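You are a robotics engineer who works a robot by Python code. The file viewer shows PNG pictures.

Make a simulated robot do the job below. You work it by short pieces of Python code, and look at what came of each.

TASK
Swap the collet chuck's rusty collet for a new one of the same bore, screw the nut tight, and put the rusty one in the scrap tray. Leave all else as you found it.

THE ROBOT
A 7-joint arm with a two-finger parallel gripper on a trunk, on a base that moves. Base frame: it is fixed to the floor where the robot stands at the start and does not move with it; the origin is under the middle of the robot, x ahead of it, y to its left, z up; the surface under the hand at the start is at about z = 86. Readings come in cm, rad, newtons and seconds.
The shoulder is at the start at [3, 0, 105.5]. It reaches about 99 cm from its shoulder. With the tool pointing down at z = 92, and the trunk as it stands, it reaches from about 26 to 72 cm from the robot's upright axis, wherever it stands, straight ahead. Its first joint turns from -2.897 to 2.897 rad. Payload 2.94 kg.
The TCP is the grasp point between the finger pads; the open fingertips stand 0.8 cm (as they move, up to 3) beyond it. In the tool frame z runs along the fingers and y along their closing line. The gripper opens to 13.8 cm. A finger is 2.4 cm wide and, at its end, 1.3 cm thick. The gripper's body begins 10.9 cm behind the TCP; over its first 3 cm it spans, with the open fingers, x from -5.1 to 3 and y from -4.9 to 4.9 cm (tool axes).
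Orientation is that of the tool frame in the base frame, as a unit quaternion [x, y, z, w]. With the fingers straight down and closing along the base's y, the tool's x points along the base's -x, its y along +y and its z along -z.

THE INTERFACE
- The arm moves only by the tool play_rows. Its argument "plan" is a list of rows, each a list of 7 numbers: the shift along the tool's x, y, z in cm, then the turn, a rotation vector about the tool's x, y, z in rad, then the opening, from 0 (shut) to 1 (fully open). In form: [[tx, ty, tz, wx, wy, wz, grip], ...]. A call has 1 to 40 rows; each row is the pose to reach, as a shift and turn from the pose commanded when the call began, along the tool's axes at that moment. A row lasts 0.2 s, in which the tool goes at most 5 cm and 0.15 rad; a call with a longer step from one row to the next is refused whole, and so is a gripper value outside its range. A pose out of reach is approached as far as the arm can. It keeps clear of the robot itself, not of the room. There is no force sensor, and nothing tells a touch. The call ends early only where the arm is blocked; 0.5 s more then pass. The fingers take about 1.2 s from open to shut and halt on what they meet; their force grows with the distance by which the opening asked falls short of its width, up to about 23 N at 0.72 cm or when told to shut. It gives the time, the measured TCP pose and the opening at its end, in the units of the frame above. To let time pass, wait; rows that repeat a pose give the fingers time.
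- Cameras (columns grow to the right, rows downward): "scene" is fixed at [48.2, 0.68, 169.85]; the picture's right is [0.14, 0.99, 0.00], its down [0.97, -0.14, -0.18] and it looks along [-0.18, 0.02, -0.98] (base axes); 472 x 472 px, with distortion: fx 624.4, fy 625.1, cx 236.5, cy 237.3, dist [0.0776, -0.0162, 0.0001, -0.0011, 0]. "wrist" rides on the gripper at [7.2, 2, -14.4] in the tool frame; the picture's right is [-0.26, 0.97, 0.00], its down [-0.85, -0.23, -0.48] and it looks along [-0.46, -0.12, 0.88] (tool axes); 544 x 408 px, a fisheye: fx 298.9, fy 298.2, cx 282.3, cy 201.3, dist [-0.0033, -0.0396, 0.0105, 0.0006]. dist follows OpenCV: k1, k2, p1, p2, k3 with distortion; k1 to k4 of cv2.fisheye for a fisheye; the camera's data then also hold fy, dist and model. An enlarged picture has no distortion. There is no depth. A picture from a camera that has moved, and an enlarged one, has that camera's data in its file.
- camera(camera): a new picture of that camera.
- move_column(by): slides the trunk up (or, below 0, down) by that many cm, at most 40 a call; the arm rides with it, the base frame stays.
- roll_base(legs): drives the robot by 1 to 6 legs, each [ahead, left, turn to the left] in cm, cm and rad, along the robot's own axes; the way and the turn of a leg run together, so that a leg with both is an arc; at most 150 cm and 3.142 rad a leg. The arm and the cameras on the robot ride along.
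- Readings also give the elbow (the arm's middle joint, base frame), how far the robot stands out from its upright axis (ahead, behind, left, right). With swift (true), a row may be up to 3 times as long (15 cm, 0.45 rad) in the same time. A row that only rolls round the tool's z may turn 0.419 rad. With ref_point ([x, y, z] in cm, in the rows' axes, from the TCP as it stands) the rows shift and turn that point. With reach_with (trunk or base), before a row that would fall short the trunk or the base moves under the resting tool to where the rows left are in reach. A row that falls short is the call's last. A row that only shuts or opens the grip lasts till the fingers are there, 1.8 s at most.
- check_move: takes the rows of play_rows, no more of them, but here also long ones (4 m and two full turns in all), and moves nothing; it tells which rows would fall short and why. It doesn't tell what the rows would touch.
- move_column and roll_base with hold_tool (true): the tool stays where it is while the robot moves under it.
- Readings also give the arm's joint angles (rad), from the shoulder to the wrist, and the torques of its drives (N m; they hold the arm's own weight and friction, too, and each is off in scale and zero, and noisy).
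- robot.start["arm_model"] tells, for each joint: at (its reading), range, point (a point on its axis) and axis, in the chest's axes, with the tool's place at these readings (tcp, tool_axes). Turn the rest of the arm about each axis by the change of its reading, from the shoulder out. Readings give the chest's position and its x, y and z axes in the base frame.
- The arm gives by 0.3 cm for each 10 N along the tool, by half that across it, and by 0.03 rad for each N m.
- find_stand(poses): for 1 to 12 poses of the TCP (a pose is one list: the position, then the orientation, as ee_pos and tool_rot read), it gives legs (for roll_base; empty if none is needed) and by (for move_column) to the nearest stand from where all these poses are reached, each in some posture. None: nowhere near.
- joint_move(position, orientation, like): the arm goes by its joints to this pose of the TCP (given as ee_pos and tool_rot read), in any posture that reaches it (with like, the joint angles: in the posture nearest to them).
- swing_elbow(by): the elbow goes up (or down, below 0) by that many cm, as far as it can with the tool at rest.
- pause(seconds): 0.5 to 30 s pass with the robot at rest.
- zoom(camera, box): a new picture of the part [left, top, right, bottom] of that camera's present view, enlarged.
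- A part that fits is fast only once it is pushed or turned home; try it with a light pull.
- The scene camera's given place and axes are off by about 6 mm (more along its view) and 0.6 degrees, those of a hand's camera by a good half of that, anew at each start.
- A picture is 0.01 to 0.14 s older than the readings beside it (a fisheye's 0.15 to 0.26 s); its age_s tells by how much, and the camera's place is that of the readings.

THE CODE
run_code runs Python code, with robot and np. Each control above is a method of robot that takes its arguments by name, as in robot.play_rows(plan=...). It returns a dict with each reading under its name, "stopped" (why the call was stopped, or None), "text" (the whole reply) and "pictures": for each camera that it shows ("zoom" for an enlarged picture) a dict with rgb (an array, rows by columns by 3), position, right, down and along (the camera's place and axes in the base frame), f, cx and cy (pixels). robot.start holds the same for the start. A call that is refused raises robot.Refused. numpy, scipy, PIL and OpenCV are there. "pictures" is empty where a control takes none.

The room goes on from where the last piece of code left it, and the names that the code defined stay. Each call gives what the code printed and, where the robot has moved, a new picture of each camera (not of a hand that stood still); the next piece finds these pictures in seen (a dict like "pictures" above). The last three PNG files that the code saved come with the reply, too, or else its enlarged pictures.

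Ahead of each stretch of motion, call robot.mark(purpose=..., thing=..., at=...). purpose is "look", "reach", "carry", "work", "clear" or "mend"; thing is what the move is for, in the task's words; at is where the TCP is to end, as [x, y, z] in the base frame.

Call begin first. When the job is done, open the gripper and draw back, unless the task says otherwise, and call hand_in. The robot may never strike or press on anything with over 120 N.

Request:
begin()

```text
The code runs in /workdir/runs/start0.
time_s: 0.0
ee_pos: [40.5, 17.48, 116.18]
tool_rot: [0.0, 1.0, 0.0, 0.0]
finger_gap: 13.81
joint angles: [-0.426, 0.08, 0.01, 1.524, 0.0, 1.538, 0.436]
joint torques: [-0.09, -9.72, 0.15, -7.77, 0.03, 0.04, -0.08]
elbow: [8.65, 2.62, 141.25]
trunk travel left (down, up): [-27.5, 17.9]
robot x, y, heading: [-0.2, 0.17, 0.001]
stands out: [45.6, 28.3, 28.3, 28.3]
chest position: [0.12, -0.01, 105.54]
chest axes: [[1.0, 0.0, 0.0], [0.0, 1.0, 0.0], [0.0, 0.0, 1.0]]
at 0 s; pictures: scene, wrist
```

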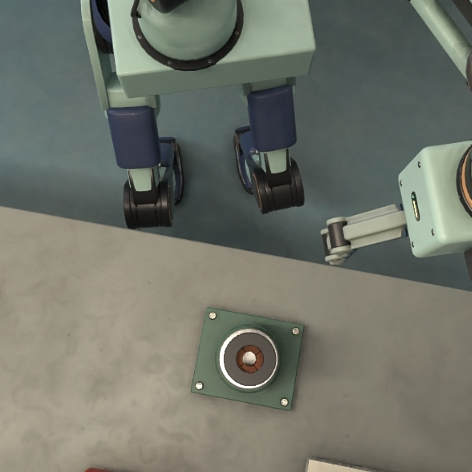

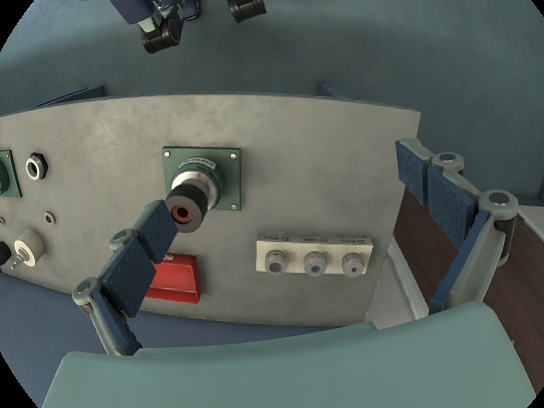

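```python
import numpy as np, cv2, json
from PIL import Image
print(robot.start.keys())
for k,v in robot.start.items():
    if k!='pictures' and k!='text': print(k,v)
for c,p in robot.start['pictures'].items():
    print(c,{k:v for k,v in p.items() if k!='rgb'})
def save(p,name):
    Image.fromarray(p['rgb']).save(name)
z1=robot.zoom(camera='scene',box=[180,290,320,430]); p=z1['pictures']['zoom']; save(p,'z1.png'); print({k:v for k,v in p.items() if k!='rgb'}, p['rgb'].shape)
z2=robot.zoom(camera='wrist',box=[245,205,385,310]); p=z2['pictures']['zoom']; save(p,'z2.png'); print({k:v for k,v in p.items() if k!='rgb'})
z3=robot.zoom(camera='wrist',box=[130,135,270,240]); p=z3['pictures']['zoom']; save(p,'z3.png'); print({k:v for k,v in p.items() if k!='rgb'})
```

```text
dict_keys(['stopped', 'text', 'time_s', 'ee_pos', 'tool_rot', 'finger_gap', 'joint angles', 'joint torques', 'elbow', 'trunk travel left (down, up)', 'robot x, y, heading', 'stands out', 'chest position', 'chest axes', 'pictures', 'arm_model'])
stopped None
time_s 0.0
ee_pos [40.5, 17.48, 116.18]
tool_rot [0.0, 1.0, 0.0, 0.0]
finger_gap 13.81
joint angles [-0.426, 0.08, 0.01, 1.524, 0.0, 1.538, 0.436]
joint torques [-0.09, -9.72, 0.15, -7.77, 0.03, 0.04, -0.08]
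elbow [8.65, 2.62, 141.25]
trunk travel left (down, up) [-27.5, 17.9]
robot x, y, heading [-0.2, 0.17, 0.001]
stands out [45.6, 28.3, 28.3, 28.3]
chest position [0.12, -0.01, 105.54]
chest axes [[1.0, 0.0, 0.0], [0.0, 1.0, 0.0], [0.0, 0.0, 1.0]]
arm_model {'at': [-0.42586, 0.08011, 0.00995, 1.52437, -0.0007, 1.53694, 0.43581], 'range': [[-2.86234, 2.86234], [-1.46608, 2.05949], [-2.56563, 2.56563], [0.03491, 2.56563], [-2.86234, 2.86234], [-2.00713, 2.00713], [-3.00197, 3.00197]], 'point': [[3.0, 0.0, -14.0], [3.0, 0.0, 0.0], [3.79, 0.36, 10.77], [8.72, 2.63, 35.61], [18.97, 7.4, 38.65], [40.53, 17.44, 37.85], [40.53, 17.44, 30.85]], 'axis': [[0.0, 0.0, -1.0], [-0.4131, 0.9107, 0.0], [0.073, 0.0331, 0.9968], [-0.4221, 0.9065, 0.0008], [0.906, 0.4219, -0.0337], [-0.4222, 0.9065, 0.0], [0.0, 0.0001, -1.0]], 'slides': [False, False, False, False, False, False, False], 'tcp': [40.54, 17.45, 10.65], 'tool_axes': [[-1.0, 0.0, 0.0], [0.0, 1.0, 0.0001], [0.0, 0.0001, -1.0]]}
scene {'position': array([ 48.2 ,   0.68, 169.85]), 'right': array([0.1374, 0.9905, 0.    ]), 'down': array([ 0.9745, -0.1352, -0.1791]), 'along': array([-0.1774,  0.0246, -0.9838]), 'f': 624.4, 'cx': 236.5, 'cy': 237.3, 'fy': 625.1, 'dist': array([ 0.0776, -0.0162,  0.0001, -0.0011,  0.    ]), 'model': 'radial', 'age_s': 0.103}
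wrist {'position': array([ 33.36,  19.34, 130.64]), 'right': array([ 2.622e-01,  9.651e-01, -1.000e-04]), 'down': array([ 0.8488, -0.2305,  0.4759]), 'along': array([ 0.4592, -0.1248, -0.8795]), 'f': 298.9, 'cx': 282.3, 'cy': 201.3, 'fy': 298.2, 'dist': array([-0.0033, -0.0396,  0.0105,  0.0006]), 'model': 'fisheye', 'age_s': 0.216}
{'position': array([ 48.2 ,   0.68, 169.85]), 'right': array([0.1374, 0.9905, 0.    ]), 'down': array([ 0.9745, -0.1352, -0.1791]), 'along': array([-0.1774,  0.0246, -0.9838]), 'f': 2109.1, 'cx': 190.3, 'cy': -175.6, 'age_s': 0.103} (472, 472, 3)
{'position': array([ 33.36,  19.34, 130.64]), 'right': array([ 2.622e-01,  9.651e-01, -1.000e-04]), 'down': array([ 0.8488, -0.2305,  0.4759]), 'along': array([ 0.4592, -0.1248, -0.8795]), 'f': 1070.0, 'cx': 140.3, 'cy': 51.2, 'age_s': 0.216}
{'position': array([ 33.36,  19.34, 130.64]), 'right': array([ 2.622e-01,  9.651e-01, -1.000e-04]), 'down': array([ 0.8488, -0.2305,  0.4759]), 'along': array([ 0.4592, -0.1248, -0.8795]), 'f': 1023.2, 'cx': 585.8, 'cy': 326.0, 'age_s': 0.216}
at 0 s; pictures: z1.png, z2.png, z3.png
```

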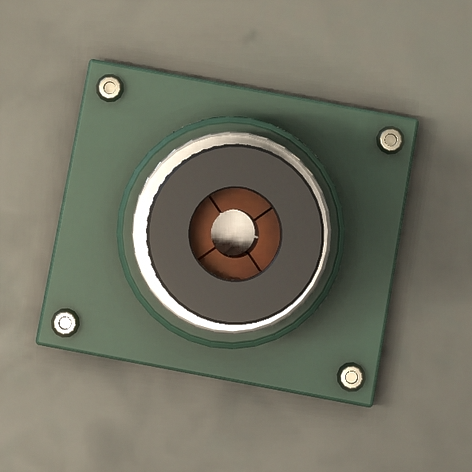

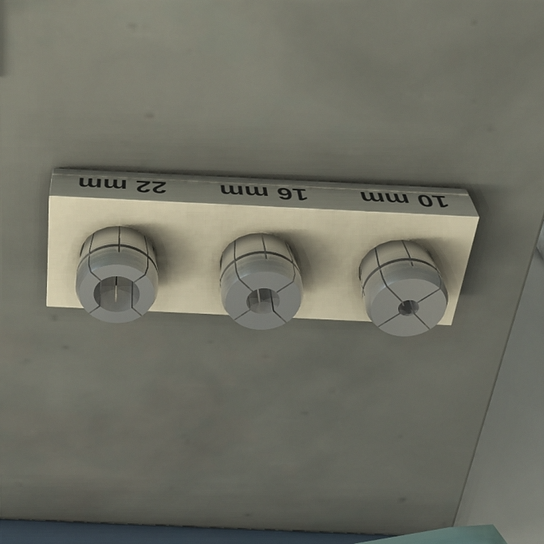

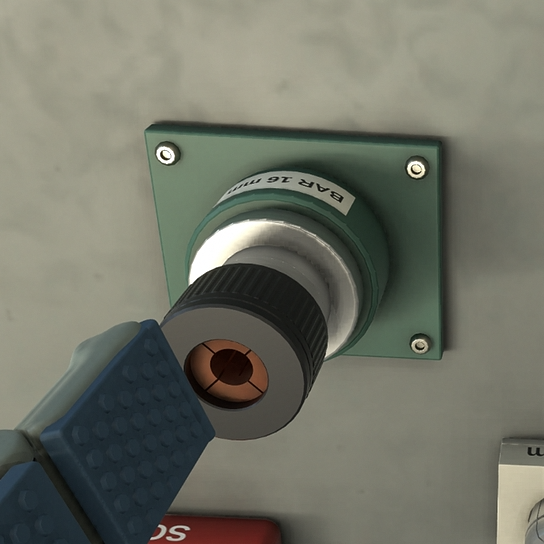

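```python
def zoom(cam,box,name):
    r=robot.zoom(camera=cam,box=box); p=r['pictures']['zoom']; save(p,name); return p
Z={}
Z['s1']=z1['pictures']['zoom'];Z['w_rack']=z2['pictures']['zoom'];Z['w_ch']=z3['pictures']['zoom']
Z['w_left']=zoom('wrist',[0,130,140,300],'z1.png')
Z['w_tray']=zoom('wrist',[110,220,240,340],'z2.png')
Z['w_nut']=zoom('wrist',[155,160,235,240],'z3.png')
```

```text
at 0 s; pictures: z1.png, z2.png, z3.png
```

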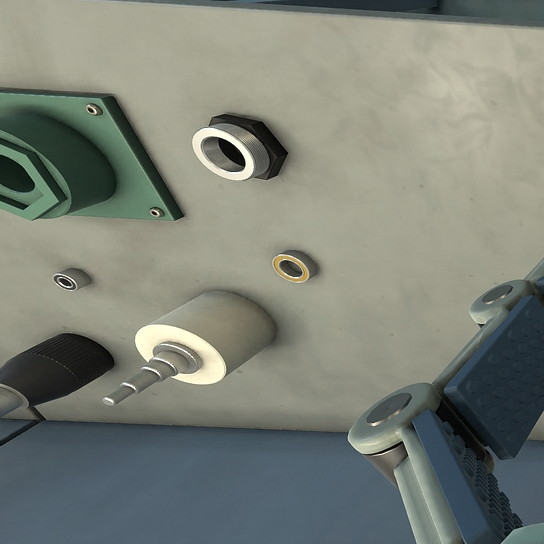

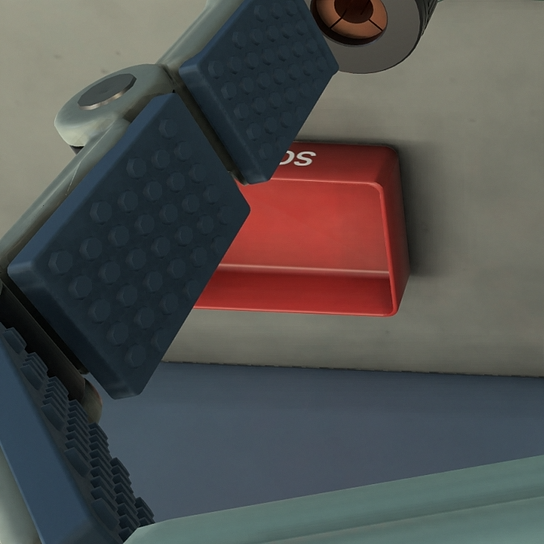

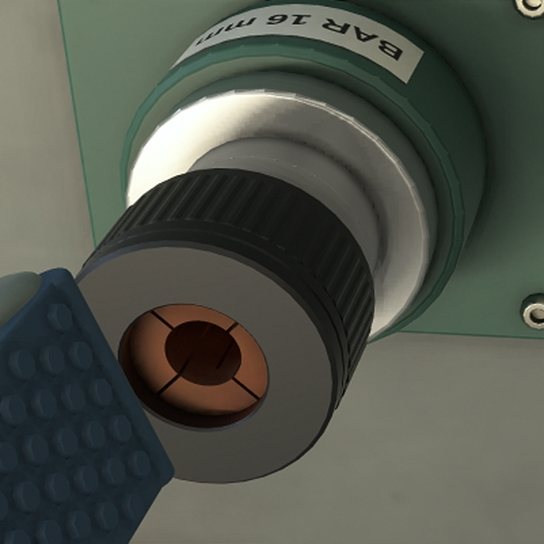

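```python
def ray(p,u,v):
    if 'model' in p and p.get('model')=='fisheye':
        K=np.array([[p['f'],0,p['cx']],[0,p['fy'],p['cy']],[0,0,1.]])
        x,y=cv2.fisheye.undistortPoints(np.array([[[u,v]]],float),K,np.array(p['dist'],float))[0,0]
    elif 'dist' in p:
        K=np.array([[p['f'],0,p['cx']],[0,p['fy'],p['cy']],[0,0,1.]])
        x,y=cv2.undistortPoints(np.array([[[u,v]]],float),K,np.array(p['dist'],float))[0,0]
    else:
        x,y=(u-p['cx'])/p['f'],(v-p['cy'])/p['f']
    d=x*np.array(p['right'])+y*np.array(p['down'])+np.array(p['along'])
    return np.array(p['position'],float),d/np.linalg.norm(d)
def onz(p,u,v,z):
    o,d=ray(p,u,v); return o+d*(z-o[2])/d[2]
def tri(*obs):
    A=np.zeros((3,3));b=np.zeros(3);R=[]
    for p,u,v in obs:
        o,d=ray(p,u,v);M=np.eye(3)-np.outer(d,d);A+=M;b+=M@o;R.append((o,M))
    X=np.linalg.solve(A,b)
    return X.round(2),[round(float(np.linalg.norm(M@(X-o))),2) for o,M in R]
def proj(p,X):
    X=np.atleast_2d(X)-np.array(p['position'])
    c=np.stack([X@p['right'],X@p['down'],X@p['along']],1)
    if 'dist' in p:
        K=np.array([[p['f'],0,p['cx']],[0,p['fy'],p['cy']],[0,0,1.]])
        if p['model']=='fisheye':
            return cv2.fisheye.projectPoints(c[:,None,:],np.zeros(3),np.zeros(3),K,np.array(p['dist'],float))[0][:,0]
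        return cv2.projectPoints(c[:,None,:],np.zeros(3),np.zeros(3),K,np.array(p['dist'],float))[0][:,0]
    return np.stack([p['cx']+p['f']*c[:,0]/c[:,2],p['cy']+p['f']*c[:,1]/c[:,2]],1)
s=Z['s1'];w=Z['w_ch'];wn=Z['w_nut']
print('screw',tri((s,109,87),(w,167,154)))
print('screw',tri((s,390,139),(w,416,168)))
print('screw',tri((s,351,377),(w,420,345)))
print('nut top',tri((s,235.5,234),(wn,194,366)))
print('collet top',tri((s,235,233),(wn,203,353)))
print('plate corner',tri((s,418,117),(w,441,141)), tri((s,91,59),(w,145,129)))
```

```text
screw (array([42.94, -1.95, 87.85]), [0.3, 0.3])
screw (array([46.39,  8.4 , 87.94]), [0.36, 0.36])
screw (array([54.97,  5.54, 87.73]), [0.4, 0.4])
nut top (array([48.92,  1.8 , 98.53]), [0.4, 0.4])
collet top (array([48.91,  1.81, 98.01]), [0.38, 0.38])
plate corner (array([45.7 ,  9.69, 87.22]), [0.35, 0.35]) (array([41.74, -2.51, 87.55]), [0.31, 0.31])
at 0 s; pictures: none, as the robot has not moved
```

```python
r=Z['w_rack']
for z in (88,89,90,91,92):
    print(z,[onz(r,*q,z).round(1) for q in [(117,297),(263,303),(408,307)]], np.linalg.norm(onz(r,222,303,z)-onz(r,301,303,z)).round(2), np.linalg.norm(onz(r,247,302,z)-onz(r,279,303,z)).round(2))
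print('rack bottom', onz(r,53,167,86).round(1), onz(r,468,189,86).round(1))
for z in (87,88,89,90): print(z,onz(r,49,195,z).round(1), onz(r,479,218,z).round(1),onz(r,47,306,z).round(1), onz(r,452,325,z).round(1))
t=Z['w_tray']
for z in (86,88,89,90): print('tray',z,[onz(t,*q,z).round(1) for q in [(398,147),(385,183),(395,316),(410,272)]])
Z['s_b']=zoom('scene',[60,400,400,472],'z1.png')
Z['w_c16']=zoom('wrist',[290,225,345,290],'z2.png')
Image.fromarray(robot.start['pictures']['wrist']['rgb']).resize((1088,816),Image.LANCZOS).save('z3.png')
```

```text
88 [array([69.3,  8.3, 88. ]), array([71.6, 15.5, 88. ]), array([73.9, 22.8, 88. ])] 4.1 1.67
89 [array([68.4,  8.6, 89. ]), array([70.7, 15.6, 89. ]), array([72.9, 22.7, 89. ])] 4.01 1.63
90 [array([67.6,  8.9, 90. ]), array([69.8, 15.7, 90. ]), array([72. , 22.6, 90. ])] 3.91 1.59
91 [array([66.7,  9.1, 91. ]), array([68.9, 15.8, 91. ]), array([71. , 22.5, 91. ])] 3.81 1.55
92 [array([65.9,  9.4, 92. ]), array([68. , 15.9, 92. ]), array([70.1, 22.4, 92. ])] 3.72 1.51
rack bottom [61.9  7.  86. ] [68.8 27.  86. ]
87 [62.8  6.6 87. ] [69.9 27.2 87. ] [69.7  4.3 87. ] [76.7 24.9 87. ]
88 [62.2  6.9 88. ] [69.1 27.  88. ] [68.9  4.7 88. ] [75.7 24.8 88. ]
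89 [61.5  7.2 89. ] [68.2 26.8 89. ] [68.1  5.  89. ] [74.7 24.7 89. ]
90 [60.8  7.5 90. ] [67.4 26.6 90. ] [67.2  5.3 90. ] [73.7 24.6 90. ]
tray 86 [array([64. , -6.5, 86. ]), array([66.5, -8.4, 86. ]), array([ 77.5, -12.5,  86. ]), array([73.9, -9.9, 86. ])]
tray 88 [array([62.7, -5.3, 88. ]), array([65. , -7.2, 88. ]), array([ 75.5, -11.1,  88. ]), array([72.1, -8.6, 88. ])]
tray 89 [array([62. , -4.8, 89. ]), array([64.2, -6.5, 89. ]), array([ 74.5, -10.4,  89. ]), array([71.2, -7.9, 89. ])]
tray 90 [array([61.3, -4.2, 90. ]), array([63.5, -5.9, 90. ]), array([73.6, -9.7, 90. ]), array([70.3, -7.3, 90. ])]
at 0 s; pictures: z1.png, z2.png, z3.png
```

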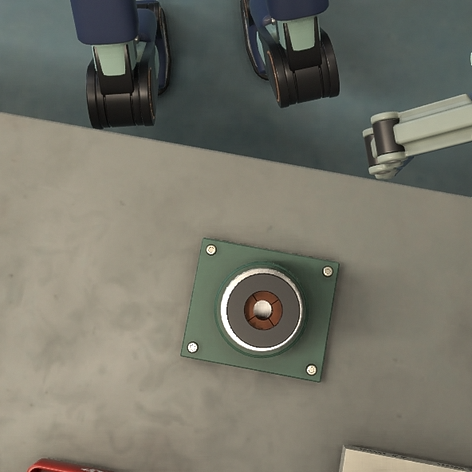

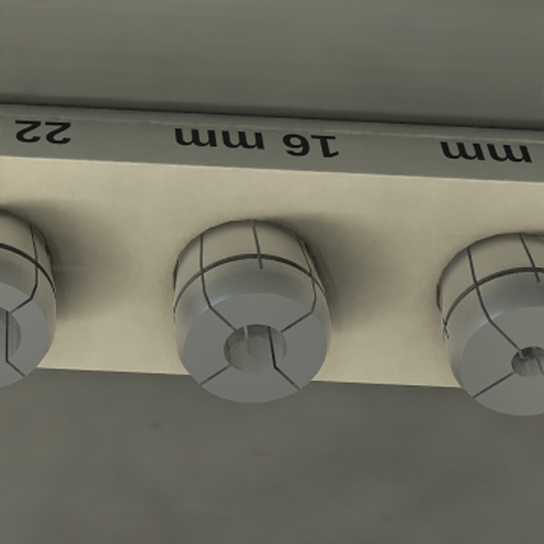

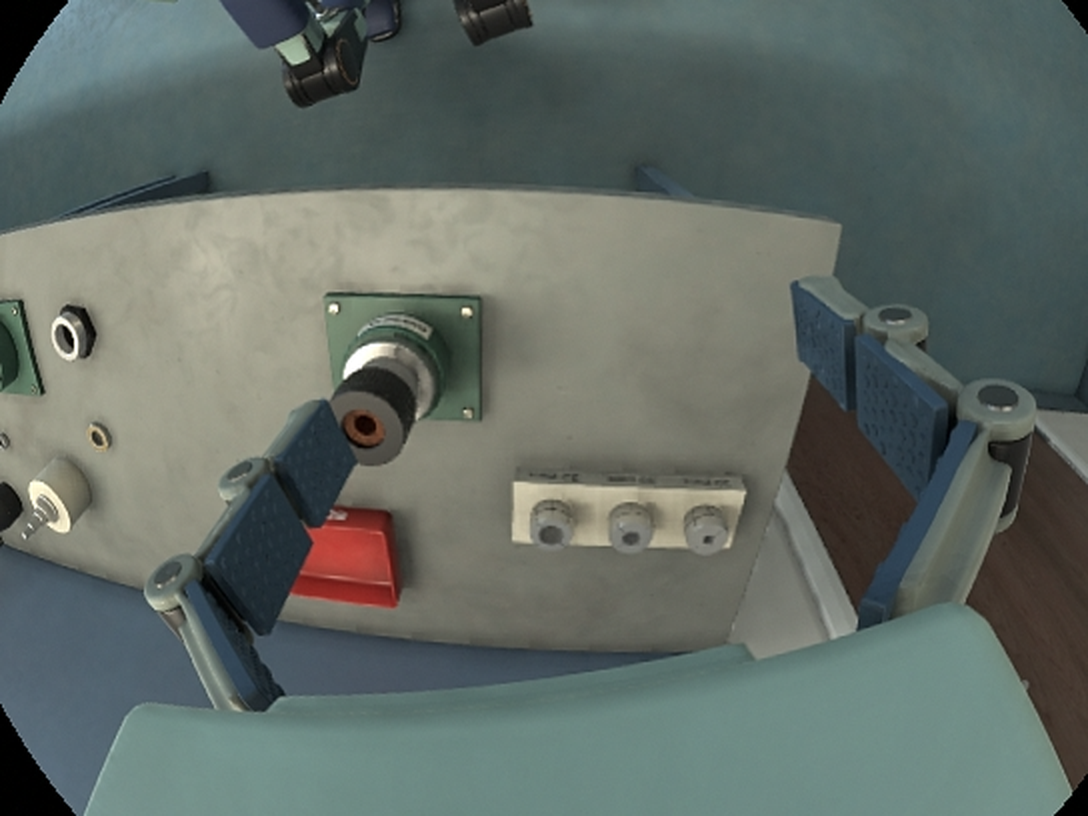

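```python
from scipy.spatial.transform import Rotation as Rot
from scipy.optimize import least_squares
def circ(c,r,n=180):
    a=np.linspace(0,2*np.pi,n); return np.stack([c[0]+r*np.cos(a),c[1]+r*np.sin(a),np.full(n,c[2])],1)
def overlay(p,circs,name,scale=2,pts=()):
    im=cv2.resize(p['rgb'],None,fx=scale,fy=scale,interpolation=cv2.INTER_CUBIC).copy()
    cols=[(255,0,0),(0,255,0),(0,200,255),(255,255,0),(255,0,255),(255,128,0),(255,255,255)]
    for i,(c,r) in enumerate(circs):
        q=(proj(p,circ(c,r,90))+0.5)*scale-0.5
        for u,v in q: cv2.circle(im,(int(round(u)),int(round(v))),1,cols[i%7],-1)
    for X in pts:
        u,v=((proj(p,np.array(X,float))+0.5)*scale-0.5)[0]; cv2.drawMarker(im,(int(round(u)),int(round(v))),(255,0,255),cv2.MARKER_CROSS,14,1)
    Image.fromarray(im).save(name)
def fitcirc(p,px,z):
    P=np.array([onz(p,u,v,z) for u,v in px])[:,:2]
    f=lambda q:np.linalg.norm(P-q[:2],axis=1)-q[2]
    s=least_squares(f,[*P.mean(0),1.]); return s.x.round(3),np.abs(s.fun).max().round(3)
print('scene nut outer',fitcirc(s,[(148,236),(323,236),(236,147),(236,323)],98.3))
print('scene nut hole',fitcirc(s,[(189,234),(282,234),(236,187),(236,281)],98.3))
print('wrist nut top',fitcirc(wn,[(180,247),(331,380),(220,483),(90,283),(290,290),(300,445)],98.3))
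print('wrist hole',fitcirc(wn,[(118,356),(269,380),(185,304),(200,431)],98.3))
c=fitcirc(wn,[(118,356),(269,380),(185,304),(200,431)],98.3)[0]
overlay(wn,[((c[0],c[1],98.3),1.55),((c[0],c[1],98.3),2.9),((c[0],c[1],97.8),3.0),((c[0],c[1],95.3),3.0),((c[0],c[1],92),2.3),((c[0],c[1],92),3.6)],'z1.png')
# finger geometry
w0=robot.start['pictures']['wrist']
def tool(r):
    return np.array(r['ee_pos'],float),Rot.from_quat(r['tool_rot']).as_matrix()
def onplane_tool(p,r,u,v,y):
    t,R=tool(r);o,d=ray(p,u,v);o=R.T@(o-t);d=R.T@d;return (o+d*(y-o[1])/d[1]).round(2)
for q in [(297/2,405/2),(330/2,400/2),(357/2,457/2),(317/2,527/2),(268/2,480/2)]: print('L',onplane_tool(w0,robot.start,*q,-6.9))
for q in [(792/2,283/2),(798/2,360/2),(845/2,410/2),(842/2,322/2)]: print('R',onplane_tool(w0,robot.start,*q,6.9))
```

```text
scene nut outer (array([49.251,  2.053,  2.896]), np.float64(0.019))
scene nut hole (array([49.233,  2.056,  1.543]), np.float64(0.006))
wrist nut top (array([48.77 ,  1.471,  2.782]), np.float64(0.109))
wrist hole (array([48.777,  1.393,  1.541]), np.float64(0.002))
L [ 2.14 -6.9  -1.44]
L [ 1.34 -6.9   0.28]
L [-0.69 -6.9   0.22]
L [-0.53 -6.9  -3.36]
L [ 1.55 -6.9  -4.1 ]
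R [1.04 6.9  1.14]
R [-1.57  6.9   1.39]
R [-1.25  6.9  -2.33]
R [ 1.22  6.9  -2.41]
at 0 s; pictures: z1.png
```

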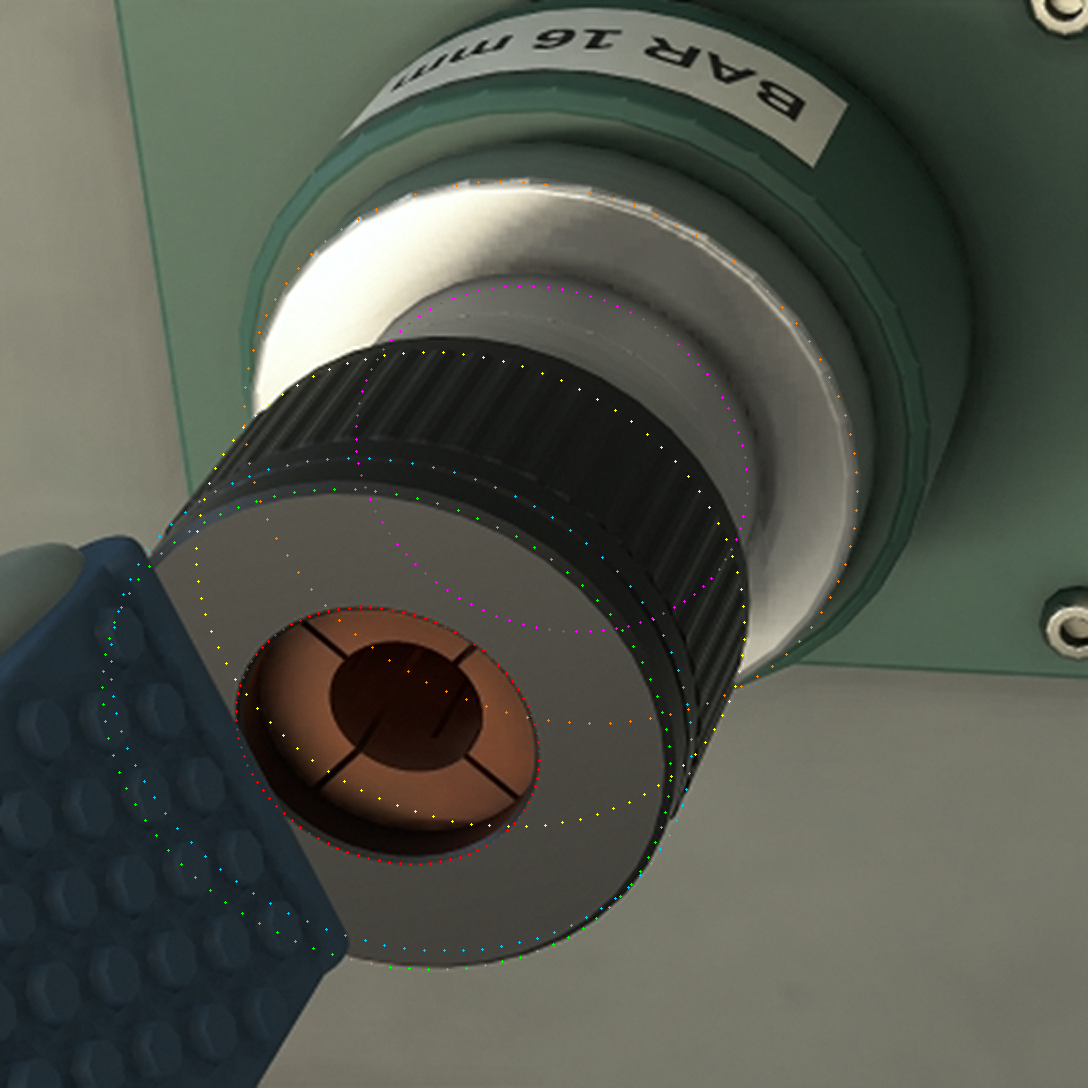

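```python
R0=Rot.from_quat([0,1,0,0])
def Rpsi(psi): return R0*Rot.from_rotvec([0,0,psi])
cmd={'p':np.array([40.5,17.48,116.18]),'psi':0.0,'g':1.0}
def rows_for(way):
    Rm=Rpsi(cmd['psi']).as_matrix(); out=[]
    for p,psi,g in way:
        d=Rm.T@(np.array(p,float)-cmd['p']); out.append([*map(float,d.round(4)),0.,0.,float(psi-cmd['psi']),float(np.clip(g,0,1))])
    return out
def psi_of(r):
    v=(R0.inv()*Rot.from_quat(r['tool_rot']))
    M=v.as_matrix(); return float(np.arctan2(M[1,0],M[0,0])), (Rot.from_quat(r['tool_rot']).as_matrix()[:2,2]).round(4)
LOG=[]
def show(r):
    print('t',r['time_s'],'stop',r['stopped'],'pos',r['ee_pos'],'psi',np.round(psi_of(r)[0],3),'tilt',psi_of(r)[1],'gap',r['finger_gap'],'| cmd',cmd['p'].round(2),round(cmd['psi'],3),'\n  q',r['joint angles'],'tau',r['joint torques'],'chest',r['chest position'])
def play(way,**kw):
    global last
    r=robot.play_rows(plan=rows_for(way),**kw)
    cmd.update(p=np.array(way[-1][0],float),psi=float(way[-1][1]),g=float(way[-1][2]))
    last=r; LOG.append(r); show(r)
    if r['stopped']: print(r['text'])
    return r
def chk(way):
    r=robot.check_move(plan=rows_for(way)); print(r['text']); return r
chk([((48.9,1.65,104),2.85,.6),((48.9,1.65,98),2.85,.6),((48.9,1.65,98),0,.6),((48.9,1.65,98),-2.9,.6)])
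chk([((68.3,16,97),0,.6),((68.3,16,92),0,.6)])
chk([((68.3,16,101),0,.6)])
chk([((66,-14,97),0,.6),((66,-14,92),0,.6)])
```

```text
every row is in reach
every row is in reach
every row is in reach
every row is in reach
at 0 s; pictures: scene, wrist
```

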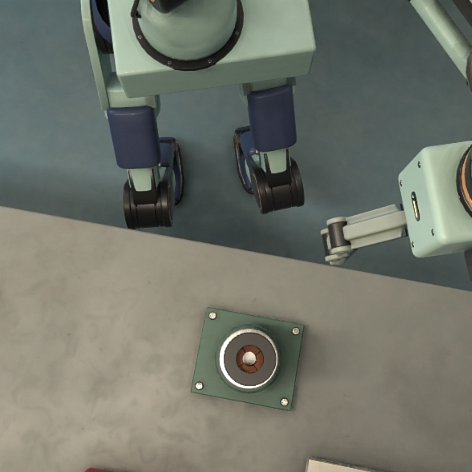

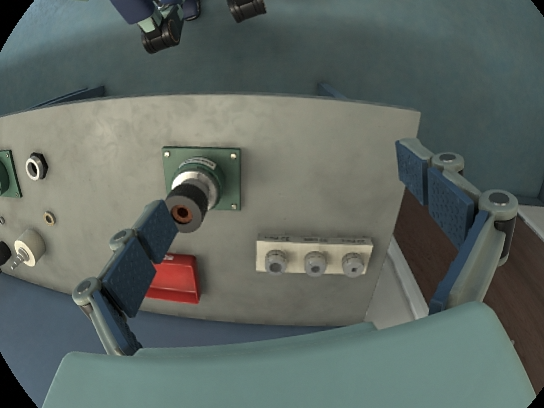

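```python
def seg(p,psi,g,start=None,vmax=3.0,wmax=0.145,n=None,ease=True):
    p0,psi0,g0=start if start is not None else (cmd['p'],cmd['psi'],cmd['g'])
    p0=np.array(p0,float);p=np.array(p,float)
    def prof(n):
        if not ease or n<4: return np.arange(1,n+1)/n
        w=np.ones(n);w[0]=w[-1]=0.5
        return np.cumsum(w)/w.sum()
    if n is None:
        n=1
        while True:
            m=np.diff(np.r_[0,prof(n)]).max()
            if m*np.linalg.norm(p-p0)<=vmax and m*abs(psi-psi0)<=wmax: break
            n+=1
    return [(p0+(p-p0)*s,psi0+(psi-psi0)*s,g0+(g-g0)*s) for s in prof(n)]
def chain(*legs):
    way=[];st=None
    for L in legs:
        kw=L[3] if len(L)>3 else {}
        way+=seg(L[0],L[1],L[2],start=st,**kw); st=way[-1]
    return way
def zoom_at(cam,X,half,name,ref=None):
    full=robot.camera(camera=cam); p=full['pictures'][cam]
    u,v=proj(p,np.array(X,float))[0]; H,W=p['rgb'].shape[:2]
    l=int(np.clip(u-half,0,W-2*half));t=int(np.clip(v-half,0,H-2*half))
    z=zoom(cam,[l,t,l+2*half,t+2*half],name); z['tool']=tool(last); p['tool']=tool(last)
    return z,p
robot.mark(purpose='reach',thing='nut',at=[48.9,1.65,99])
r=play(seg((47.0,6.0,108.5),1.4,0.82))
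Z['a1'],Z['a1f']=zoom_at('wrist',(48.9,1.65,92),75,'z1.png')
r=play(seg((48.9,1.65,103),2.85,0.62))
Z['a2'],Z['a2f']=zoom_at('wrist',(48.9,1.65,93),85,'z2.png')
```

```text
t 2.7 stop None pos [47.2, 6.01, 108.44] psi 1.399 tilt [-0.0002  0.0028] gap 11.27 | cmd [ 47.    6.  108.5] 1.4 
  q [-0.3, 0.176, -0.192, 1.628, 0.035, 1.34, 1.503] tau [-0.69, -10.93, 0.16, -6.86, -0.1, -0.08, -0.06] chest [0.11, -0.01, 105.54]
t 5.5 stop None pos [48.89, 1.73, 102.89] psi 2.853 tilt [-0.0003  0.002 ] gap 8.59 | cmd [ 48.9    1.65 103.  ] 2.85 
  q [-0.353, 0.262, -0.38, 1.693, 0.103, 1.208, 2.8] tau [-0.31, -10.7, -0.61, -7.84, 0.02, 0.14, 0.02] chest [0.11, -0.01, 105.54]
at 5 s; pictures: scene, wrist, z1.png, z2.png
```

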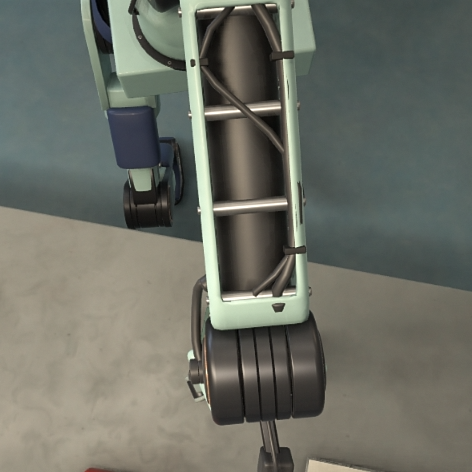

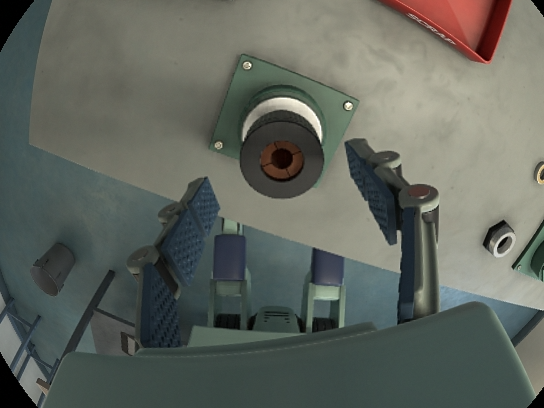

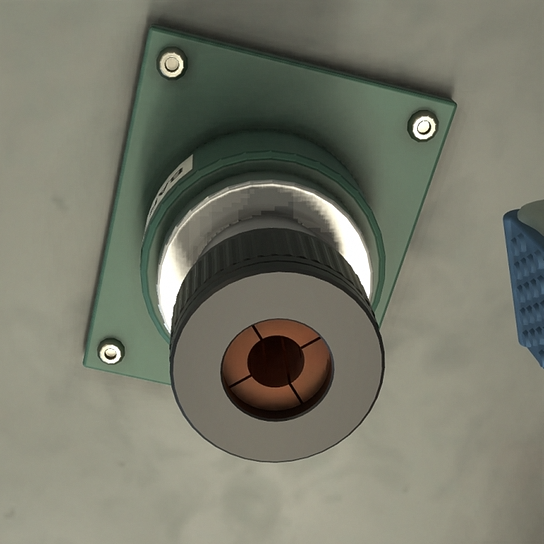

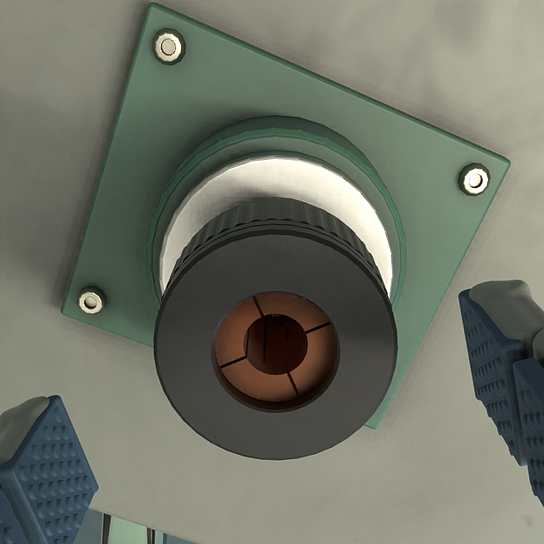

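```python
from scipy.ndimage import map_coordinates, gaussian_filter
for k in ('w_ch','w_nut','w_rack','w_c16','w_tray'): Z[k]['tool']=tool(robot.start)
def corr(p,dx):
    t,R=p['tool']; q=dict(p)
    q['position']=np.array(p['position'])+R@dx[:3]
    D=Rot.from_rotvec(R@dx[3:6]).as_matrix()
    for k in ('right','down','along'): q[k]=D@np.array(p[k])
    return q
def edges_near(p,px,rng=5,n=72,sign=0,mask=None,minmag=4):
    # px: rough points on an ellipse
    e=cv2.fitEllipse(np.array(px,np.float32)) if len(px)>=5 else None
    (cx,cy),(a,b),ang=e; a/=2;b/=2;th=np.deg2rad(ang)
    g=gaussian_filter(p['rgb'].astype(float),(0.8,0.8,0)); out=[]
    for t in np.linspace(0,2*np.pi,n,endpoint=False):
        M=np.array([[np.cos(th),-np.sin(th)],[np.sin(th),np.cos(th)]])
        P=np.array([cx,cy])+M@[a*np.cos(t),b*np.sin(t)]; N=M@[np.cos(t)/a,np.sin(t)/b];N/=np.linalg.norm(N)
        ss=np.arange(-rng,rng+.01,.25); Q=P+ss[:,None]*N
        if Q.min()<0 or Q.max()>g.shape[0]-1: continue
        v=np.stack([map_coordinates(g[...,c],[Q[:,1],Q[:,0]],order=1) for c in range(3)],1)
        d=np.gradient(v,.25,axis=0); m=np.linalg.norm(d,axis=1) if sign==0 else sign*d.sum(1)
        i=m.argmax()
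        if 1<i<len(ss)-2 and m[i]>minmag and (mask is None or mask(*Q[i])): out.append(Q[i])
    return np.array(out)
E={}
E['w_nut']=edges_near(Z['w_nut'],[(118,356),(269,380),(185,304),(200,431),(140,316),(250,415),(245,329),(142,407)],rng=4)
E['a1']=edges_near(Z['a1'],[(221,371),(334,369),(277,319),(277,423),(238,333),(318,406),(317,333),(237,407)],rng=4)
E['a2']=edges_near(Z['a2'],[(211,353),(341,352),(276,291),(276,413),(230,309),(322,395),(322,309),(230,396)],rng=4)
ims=[]
for k in E:
    im=Z[k]['rgb'].copy()
    for u,v in E[k]: cv2.circle(im,(int(round(u)),int(round(v))),1,(0,255,0),-1)
    ims.append(im)
Image.fromarray(np.hstack(ims)).save('z1.png')
S0=np.array([(42.94,-1.95,87.8),(46.39,8.4,87.8),(54.97,5.54,87.8),(51.6,-4.8,87.8)])
for k in ('w_ch','a1','a2'): print(k,proj(Z[k],S0).round(0).tolist())
```

```text
w_ch [[173.0, 158.0], [424.0, 171.0], [427.0, 350.0], [200.0, 340.0]]
a1 [[109.0, 352.0], [169.0, 62.0], [426.0, 125.0], [336.0, 399.0]]
a2 [[365.0, 408.0], [87.0, 315.0], [155.0, 55.0], [468.0, 175.0]]
at 5 s; pictures: z1.png
```

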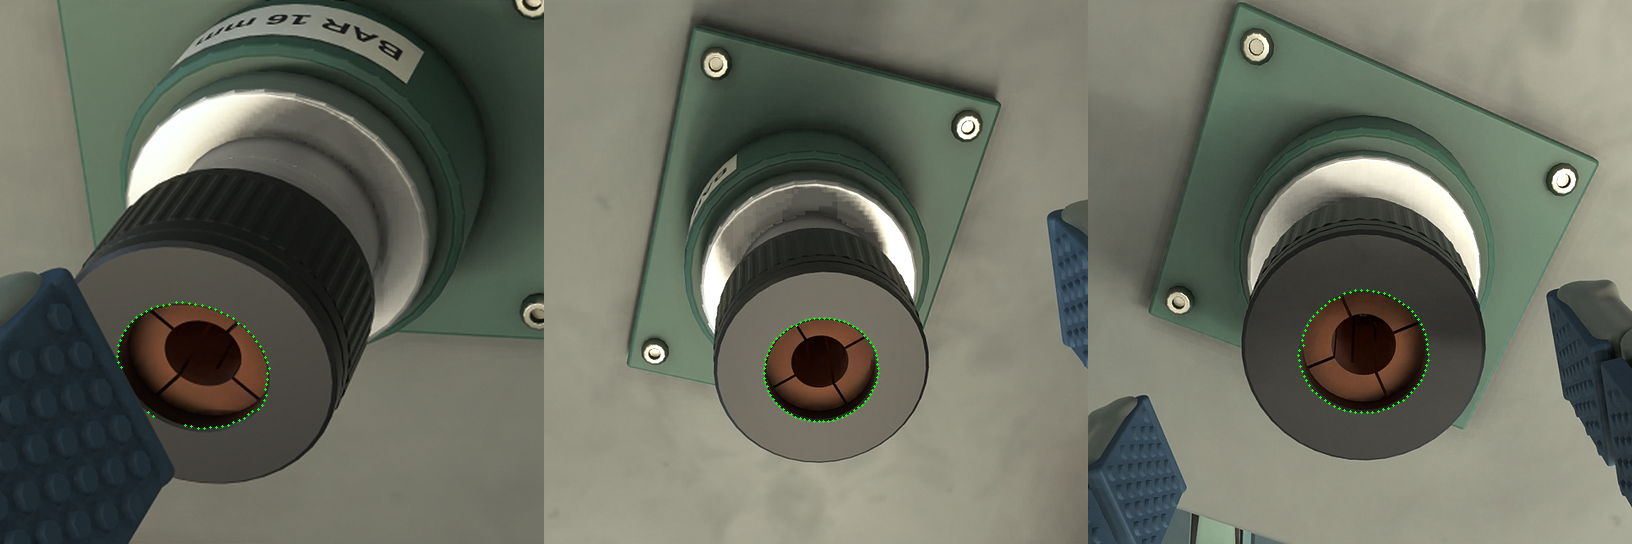

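```python
OBS={'w_ch':{0:(166.5,154),1:(416,168),2:(420,345)},'a1':{0:(110.5,352.5),1:(171.5,63.5),2:(423.5,126)},'a2':{1:(90.5,301),2:(168.5,46),3:(475,179.5)}}
VIEW={'w_ch':0,'w_nut':0,'a1':1,'a2':2}
def onz_many(p,px,z):
    px=np.asarray(px,float)
    d=((px[:,0]-p['cx'])/p['f'])[:,None]*np.array(p['right'])+((px[:,1]-p['cy'])/p['f'])[:,None]*np.array(p['down'])+np.array(p['along'])
    o=np.array(p['position']); return o+d*((z-o[2])/d[:,2])[:,None]
def BA(OBS,E,VIEW,verbose=True):
    nv=max(VIEW.values())+1
    def unpack(x): return x[:6],x[6:9],x[9],x[10:14],x[14:].reshape(nv,6)
    def res(x):
        dx,c,rh,(ang,a,b,zs),pv=unpack(x); out=[dx[:3]/0.25,dx[3:]/0.005,(pv[:,:3]/0.04).ravel(),(pv[:,3:]/0.0015).ravel()]
        u=np.array([np.cos(ang),np.sin(ang)]);v=np.array([-u[1],u[0]])
        S=[np.r_[c[:2]+i*a*u+j*b*v,zs] for i,j in((-1,-1),(-1,1),(1,1),(1,-1))]
        for k,o in OBS.items():
            p=corr(Z[k],dx+pv[VIEW[k]])
            for i,px in o.items(): out.append((proj(p,S[i])[0]-px)/0.8)
        for k,e in E.items():
            p=corr(Z[k],dx+pv[VIEW[k]]); P=onz_many(p,e,c[2])
            out.append((np.linalg.norm(P[:,:2]-c[:2],axis=1)-rh)/0.03)
        return np.concatenate(out)
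    x0=np.r_[np.zeros(6),48.9,1.7,98.3,1.55,-0.32,4.5,5.5,87.8,np.zeros(6*nv)]
    sol=least_squares(res,x0,loss='soft_l1',x_scale='jac')
    sd=np.sqrt(np.diag(np.linalg.inv(sol.jac.T@sol.jac)))
    if verbose:
        print('cost',sol.cost,'dx',sol.x[:6].round(4),sd[:6].round(4));print('nut',sol.x[6:10].round(3),sd[6:10].round(3),'plate',sol.x[10:14].round(3));print(sol.x[14:].reshape(nv,6).round(3))
    return sol.x
X=BA(OBS,E,VIEW); DX=X[:6]; C=X[6:9].copy()
p2=corr(Z['a2'],DX); rr=last
f2=corr(Z['a2f'],DX)
print('finger tips', onplane_tool(p2,rr,57,396,-4.3), onplane_tool(p2,rr,98,487,-4.3), onplane_tool(p2,rr,459,294,4.3), onplane_tool(p2,rr,475,396,4.3))
overlay(corr(Z['a1'],DX),[((C[0],C[1],C[2]),1.55),((C[0],C[1],C[2]),2.8),((C[0],C[1],C[2]-.7),3.0),((C[0],C[1],C[2]-3.2),3.0),((C[0],C[1],92),2.3),((C[0],C[1],92),3.6)],'z1.png')
```

```text
cost 54.04202935681702 dx [-0.4735 -0.0655 -0.001   0.0016  0.0011  0.0038] [0.1232 0.0991 0.25   0.0019 0.0025 0.006 ]
nut [48.808  1.497 98.851  1.509] [0.069 0.075 0.312 0.013] plate [-0.337  4.375  5.381 88.237]
[[ 0.018  0.002 -0.008  0.    -0.     0.001]
 [-0.03   0.017  0.071 -0.     0.001  0.001]
 [ 0.002 -0.022 -0.036  0.    -0.001 -0.015]]
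finger tips [ 1.07 -4.3   1.74] [-1.27 -4.3   1.82] [0.74 4.3  2.48] [-1.8   4.3   2.83]
at 5 s; pictures: z1.png
```

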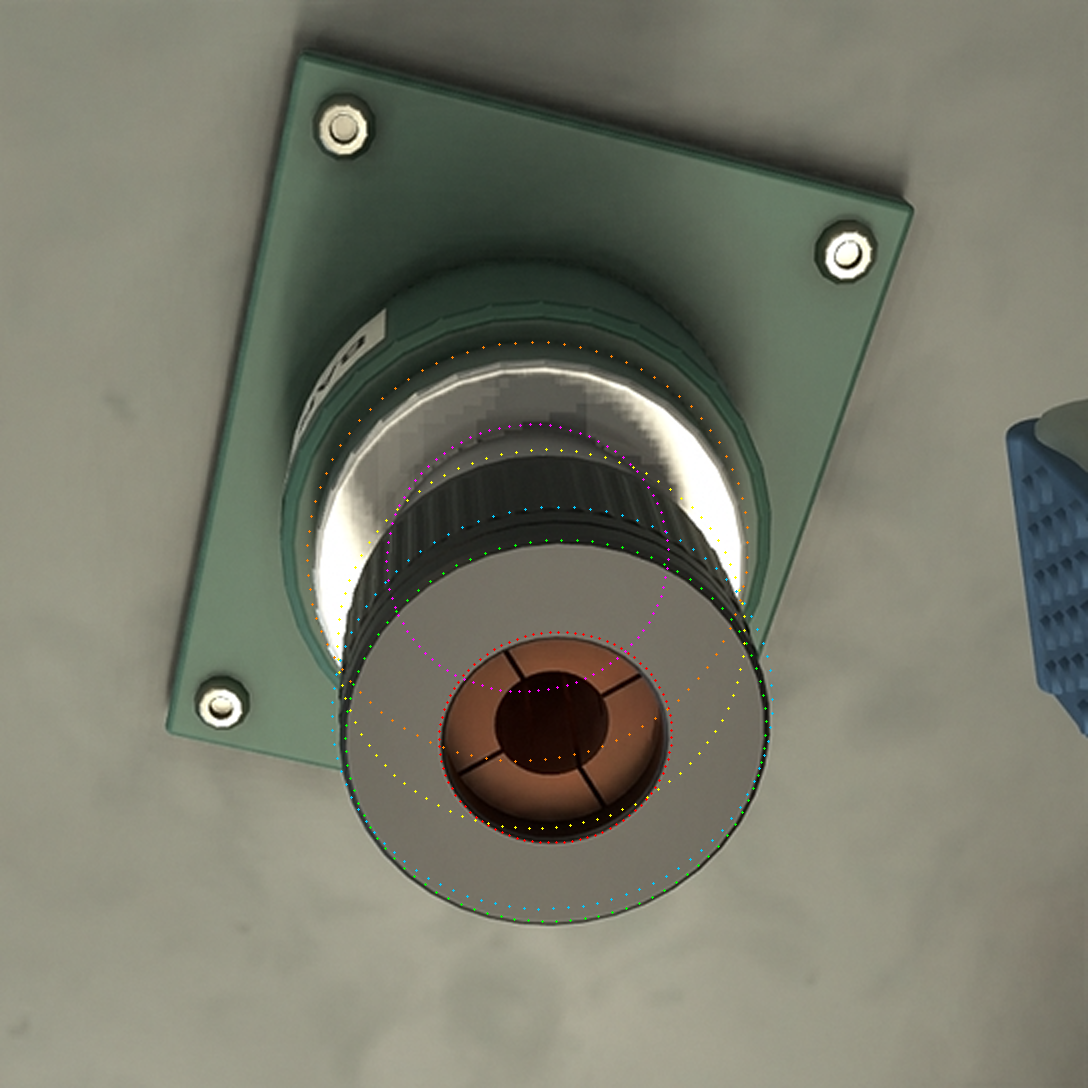

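```python
Z['a3'],Z['a3f']=zoom_at('wrist',(48.9,1.65,93),85,'z2.png')
for k in ('a2','a3'): print({q:v for q,v in Z[k].items() if q not in('rgb','tool')})
r=robot.camera(camera='wrist'); print(r['text'])
d=np.abs(Z['a3']['rgb'].astype(int)-Z['a2']['rgb'].astype(int)).clip(0,255).astype(np.uint8)
Image.fromarray(d*2).save('z1.png')
```

```text
{'position': array([ 56.47,   1.72, 117.51]), 'right': array([ 0.0236, -0.9997, -0.0013]), 'down': array([-0.8783, -0.0213,  0.4776]), 'along': array([-0.4775, -0.0102, -0.8785]), 'f': 849.1, 'cx': 276.3, 'cy': 465.8, 'age_s': 0.218}
{'position': array([ 56.47,   1.72, 117.51]), 'right': array([ 0.0236, -0.9997, -0.0013]), 'down': array([-0.8783, -0.0213,  0.4776]), 'along': array([-0.4775, -0.0102, -0.8785]), 'f': 849.1, 'cx': 276.3, 'cy': 465.8, 'age_s': 0.218}
taken
at 5 s; pictures: z2.png, z1.png
```

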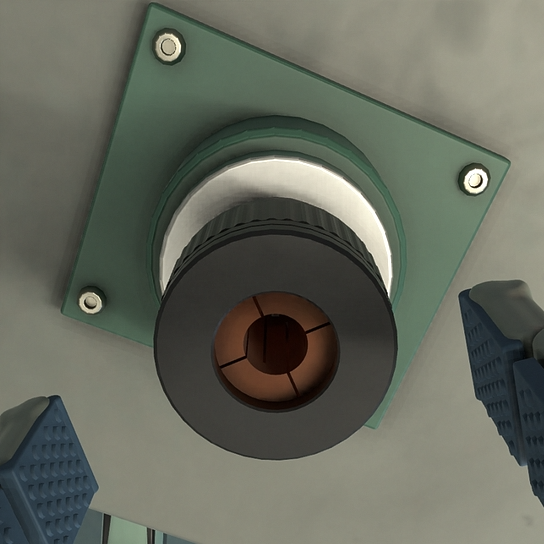

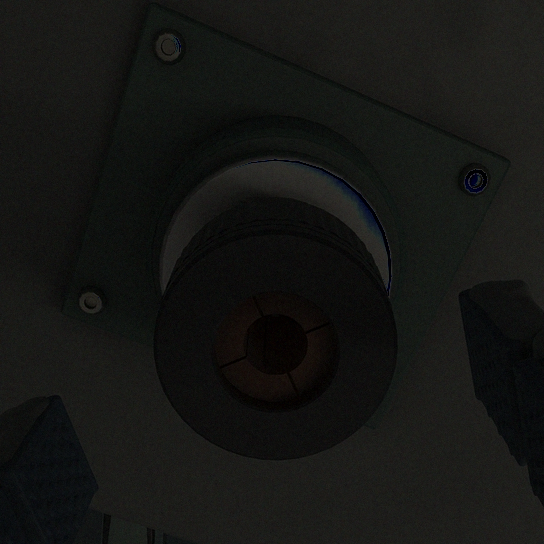

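```python
Z['fl']=zoom('wrist',[150,165,260,275],'z1.png');Z['fl']['tool']=tool(last)
Z['fr']=zoom('wrist',[325,130,445,250],'z2.png');Z['fr']['tool']=tool(last)
Z['tray2']=zoom('wrist',[370,0,530,120],'z3.png');Z['tray2']['tool']=tool(last)
```

```text
at 5 s; pictures: z1.png, z2.png, z3.png
```

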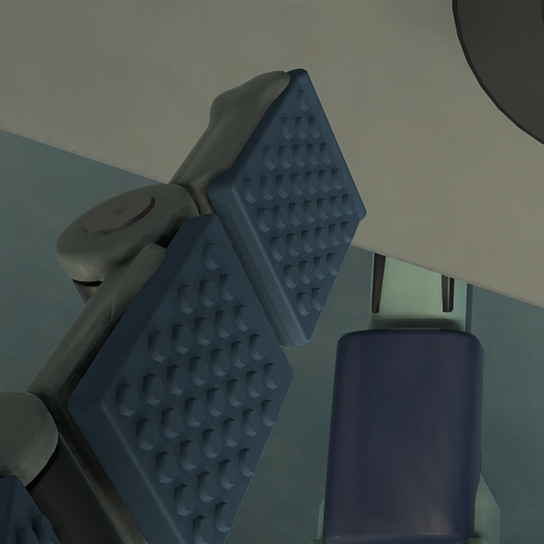

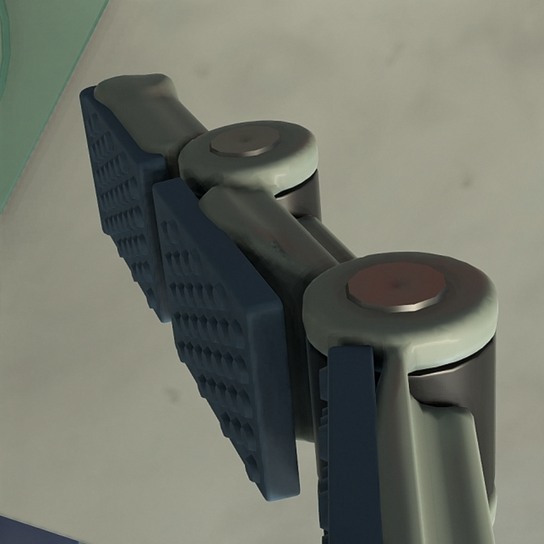

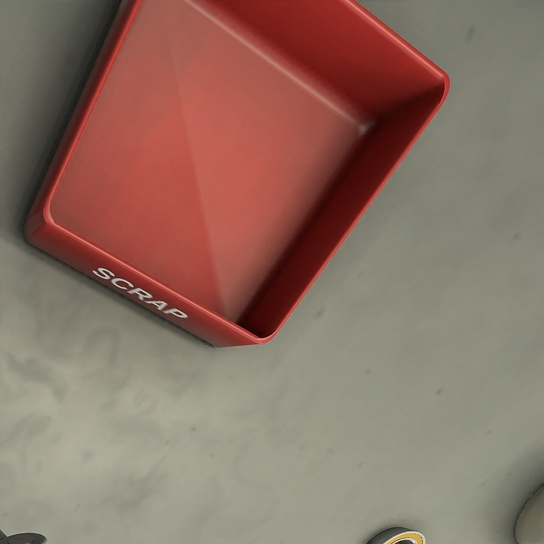

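```python
def corr2(p,dx,pv=None):
    q=corr(p,dx)
    if pv is not None:
        t,R=p['tool']; D=Rot.from_rotvec(R@pv[3:]).as_matrix()
        q['position']=t+D@(q['position']-t)+R@pv[:3]
        for k in ('right','down','along'): q[k]=D@q[k]
    return q
def BA(OBS,E,VIEW,verbose=True,x0=None):
    nv=max(VIEW.values())+1
    def unpack(x): return x[:6],x[6:9],x[9],x[10:14],x[14:18],x[18:].reshape(nv,6)
    def res(x):
        dx,c,rh,(ang,a,b,zs),(w,zt,zp,e),pv=unpack(x); out=[dx[:3]/0.25,dx[3:]/0.005,(pv[:,:3]/0.05).ravel(),(pv[:,3:]/np.array([.003,.003,.006])).ravel(),[(e-0.05)/0.07,(w-1.2)/0.08]]
        u=np.array([np.cos(ang),np.sin(ang)]);v=np.array([-u[1],u[0]])
        S=[np.r_[c[:2]+i*a*u+j*b*v,zs] for i,j in((-1,-1),(-1,1),(1,1),(1,-1))]
        for k,o in OBS.items():
            p=corr2(Z[k],dx,pv[VIEW[k]])
            for i,px in o.items(): out.append((proj(p,S[i])[0]-px)/0.8)
        for k,ee in E.items():
            p=corr2(Z[k],dx,pv[VIEW[k]]); P=onz_many(p,ee,c[2])
            out.append((np.linalg.norm(P[:,:2]-c[:2],axis=1)-rh)/0.03)
        for k,sg,pxs in (('fl',-1,[(305,71),(366,215),(308,343)]),('fr',1,[(80,92),(103,230),(163,321)])):
            p=corr(Z[k],dx);t,R=p['tool'];y=sg*(4.295+e)
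            P=np.array([(w,y,zt),(-w,y,zt),(-w,y,zp)])@R.T+t
            out.append(((proj(p,P)-np.array(pxs))/3).ravel())
        return np.concatenate(out)
    x0=np.r_[np.zeros(6),48.9,1.7,98.3,1.55,-0.32,4.5,5.5,87.8,1.2,2.3,-1.3,0.05,np.zeros(6*nv)]
    sol=least_squares(res,x0,loss='soft_l1',x_scale='jac')
    sd=np.sqrt(np.diag(np.linalg.inv(sol.jac.T@sol.jac)))
    if verbose:
        print('cost',sol.cost,'dx',sol.x[:6].round(4),sd[:6].round(4));print('nut',sol.x[6:10].round(3),sd[6:10].round(3),'plate',sol.x[10:14].round(3),'finger',sol.x[14:18].round(2));print(sol.x[18:].reshape(nv,6).round(4)); print(sol.fun[-12:].round(1))
    return sol.x
X=BA(OBS,E,VIEW); DX=X[:6]; C=X[6:9].copy()
```

```text
cost 45.49512747723011 dx [-4.355e-01 -5.120e-02 -4.000e-03  1.700e-03  2.300e-03  1.000e-04] [0.1095 0.0639 0.25   0.0022 0.0027 0.0035]
nut [48.841  1.552 98.791  1.511] [0.06  0.052 0.299 0.011] plate [-0.328  4.398  5.383 88.116] finger [ 1.13  1.64 -1.53 -0.06]
[[ 0.005   0.0187 -0.011   0.0004 -0.0007  0.002 ]
 [-0.0282  0.0279  0.0886  0.0019  0.0023  0.0018]
 [-0.0239 -0.0091 -0.0435 -0.0016 -0.0009 -0.0283]]
[-1.3  0.1 -1.4 -0.7  1.5  0.1  0.5 -0.3  0.7 -0.6 -2.7  1.3]
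at 5 s; pictures: none, as the robot has not moved
```

```python
def ang(p,a,b,z):
    A=onz(p,*a,z);B=onz(p,*b,z);d=B-A;return round(float(np.arctan2(d[1],d[0])%np.pi),4),round(float(np.linalg.norm(d)),2)
for k,o in OBS.items():
    p=corr(Z[k],DX); ks=sorted(o)
    print(k,[onz(p,*o[i],88.1).round(2).tolist() for i in ks],[ang(p,o[ks[i]],o[ks[i+1]],88.1) for i in range(2)])
print('scene',ang(s,(109,87),(390,139),88.1),ang(s,(390,139),(351,377),88.1),ang(s,(351,377),(64,322),88.1))
print('slots scene',ang(s,(208,196),(262,273),97.8),ang(s,(196,261),(274,206),97.8))
print('slots a1',ang(corr(Z['a1'],DX),(253,324),(303,404),98.3),ang(corr(Z['a1'],DX),(227,388),(322,337),98.3))
print('slots a2',ang(corr(Z['a2'],DX),(253,295),(298,396),98.3),ang(corr(Z['a2'],DX),(219,368),(330,323),98.3))
print('slots w',ang(corr(wn,DX),(151,311),(259,399),98.3),ang(corr(wn,DX),(158,396),(237,323),98.3))
print(last['text'])
```

```text
w_ch [[42.97, -2.14, 88.1], [46.4, 8.09, 88.1], [54.82, 5.27, 88.1]] [(1.2472, 10.79), (2.8192, 8.87)]
a1 [[42.98, -2.19, 88.1], [46.42, 8.02, 88.1], [54.78, 5.2, 88.1]] [(1.246, 10.78), (2.8168, 8.83)]
a2 [[46.63, 8.16, 88.1], [54.87, 5.07, 88.1], [51.12, -4.98, 88.1]] [(2.7832, 8.79), (1.2139, 10.73)]
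scene (1.2513, 10.97) (2.8232, 9.0) (1.2487, 11.0)
slots scene (0.4799, 3.11) (2.0373, 3.19)
slots a1 (2.0226, 2.8) (0.449, 2.95)
slots a2 (0.4225, 2.77) (1.9998, 2.89)
slots w (0.4646, 2.83) (2.0453, 2.61)
time_s: 5.5
ee_pos: [48.89, 1.73, 102.89]
tool_rot: [0.99, 0.144, 0.0, -0.001]
finger_gap: 8.59
joint angles: [-0.353, 0.262, -0.38, 1.693, 0.103, 1.208, 2.8]
joint torques: [-0.31, -10.7, -0.61, -7.84, 0.02, 0.14, 0.02]
elbow: [15.22, 3.2, 139.34]
joints allow a turn about the tool's z of: [0.175, -5.934]
trunk travel left (down, up): [-27.5, 17.9]
robot x, y, heading: [-0.2, 0.17, 0.001]
stands out: [58.7, 28.3, 28.3, 28.3]
chest position: [0.11, -0.01, 105.54]
chest axes: [[1.0, 0.0, 0.0001], [0.0, 1.0, 0.0001], [-0.0001, -0.0001, 1.0]]
at 5 s; pictures: none, as the robot has not moved
```

```python
robot.mark(purpose='reach',thing='nut',at=[48.84,1.55,98.2])
r=play(seg((48.84,1.53,98.25),2.85,0.54,vmax=1.6))
Z['b1'],Z['b1f']=zoom_at('wrist',(48.84,1.55,97),100,'z1.png')
overlay(corr(Z['b1'],DX),[((C[0],C[1],C[2]),1.51),((C[0],C[1],C[2]),2.78),((C[0],C[1],C[2]-.6),2.93),((C[0],C[1],C[2]-3.1),2.93)],'z1.png')
```

```text
t 6.5 stop None pos [48.96, 1.44, 98.1] psi 2.853 tilt [-0.0023  0.0017] gap 7.43 | cmd [48.84  1.53 98.25] 2.85 
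  q [-0.344, 0.309, -0.375, 1.777, 0.126, 1.084, 2.779] tau [-0.47, -11.57, -0.87, -6.89, -0.08, -0.03, 0.04] chest [0.11, -0.01, 105.54]
at 7 s; pictures: scene, wrist, z1.png
```

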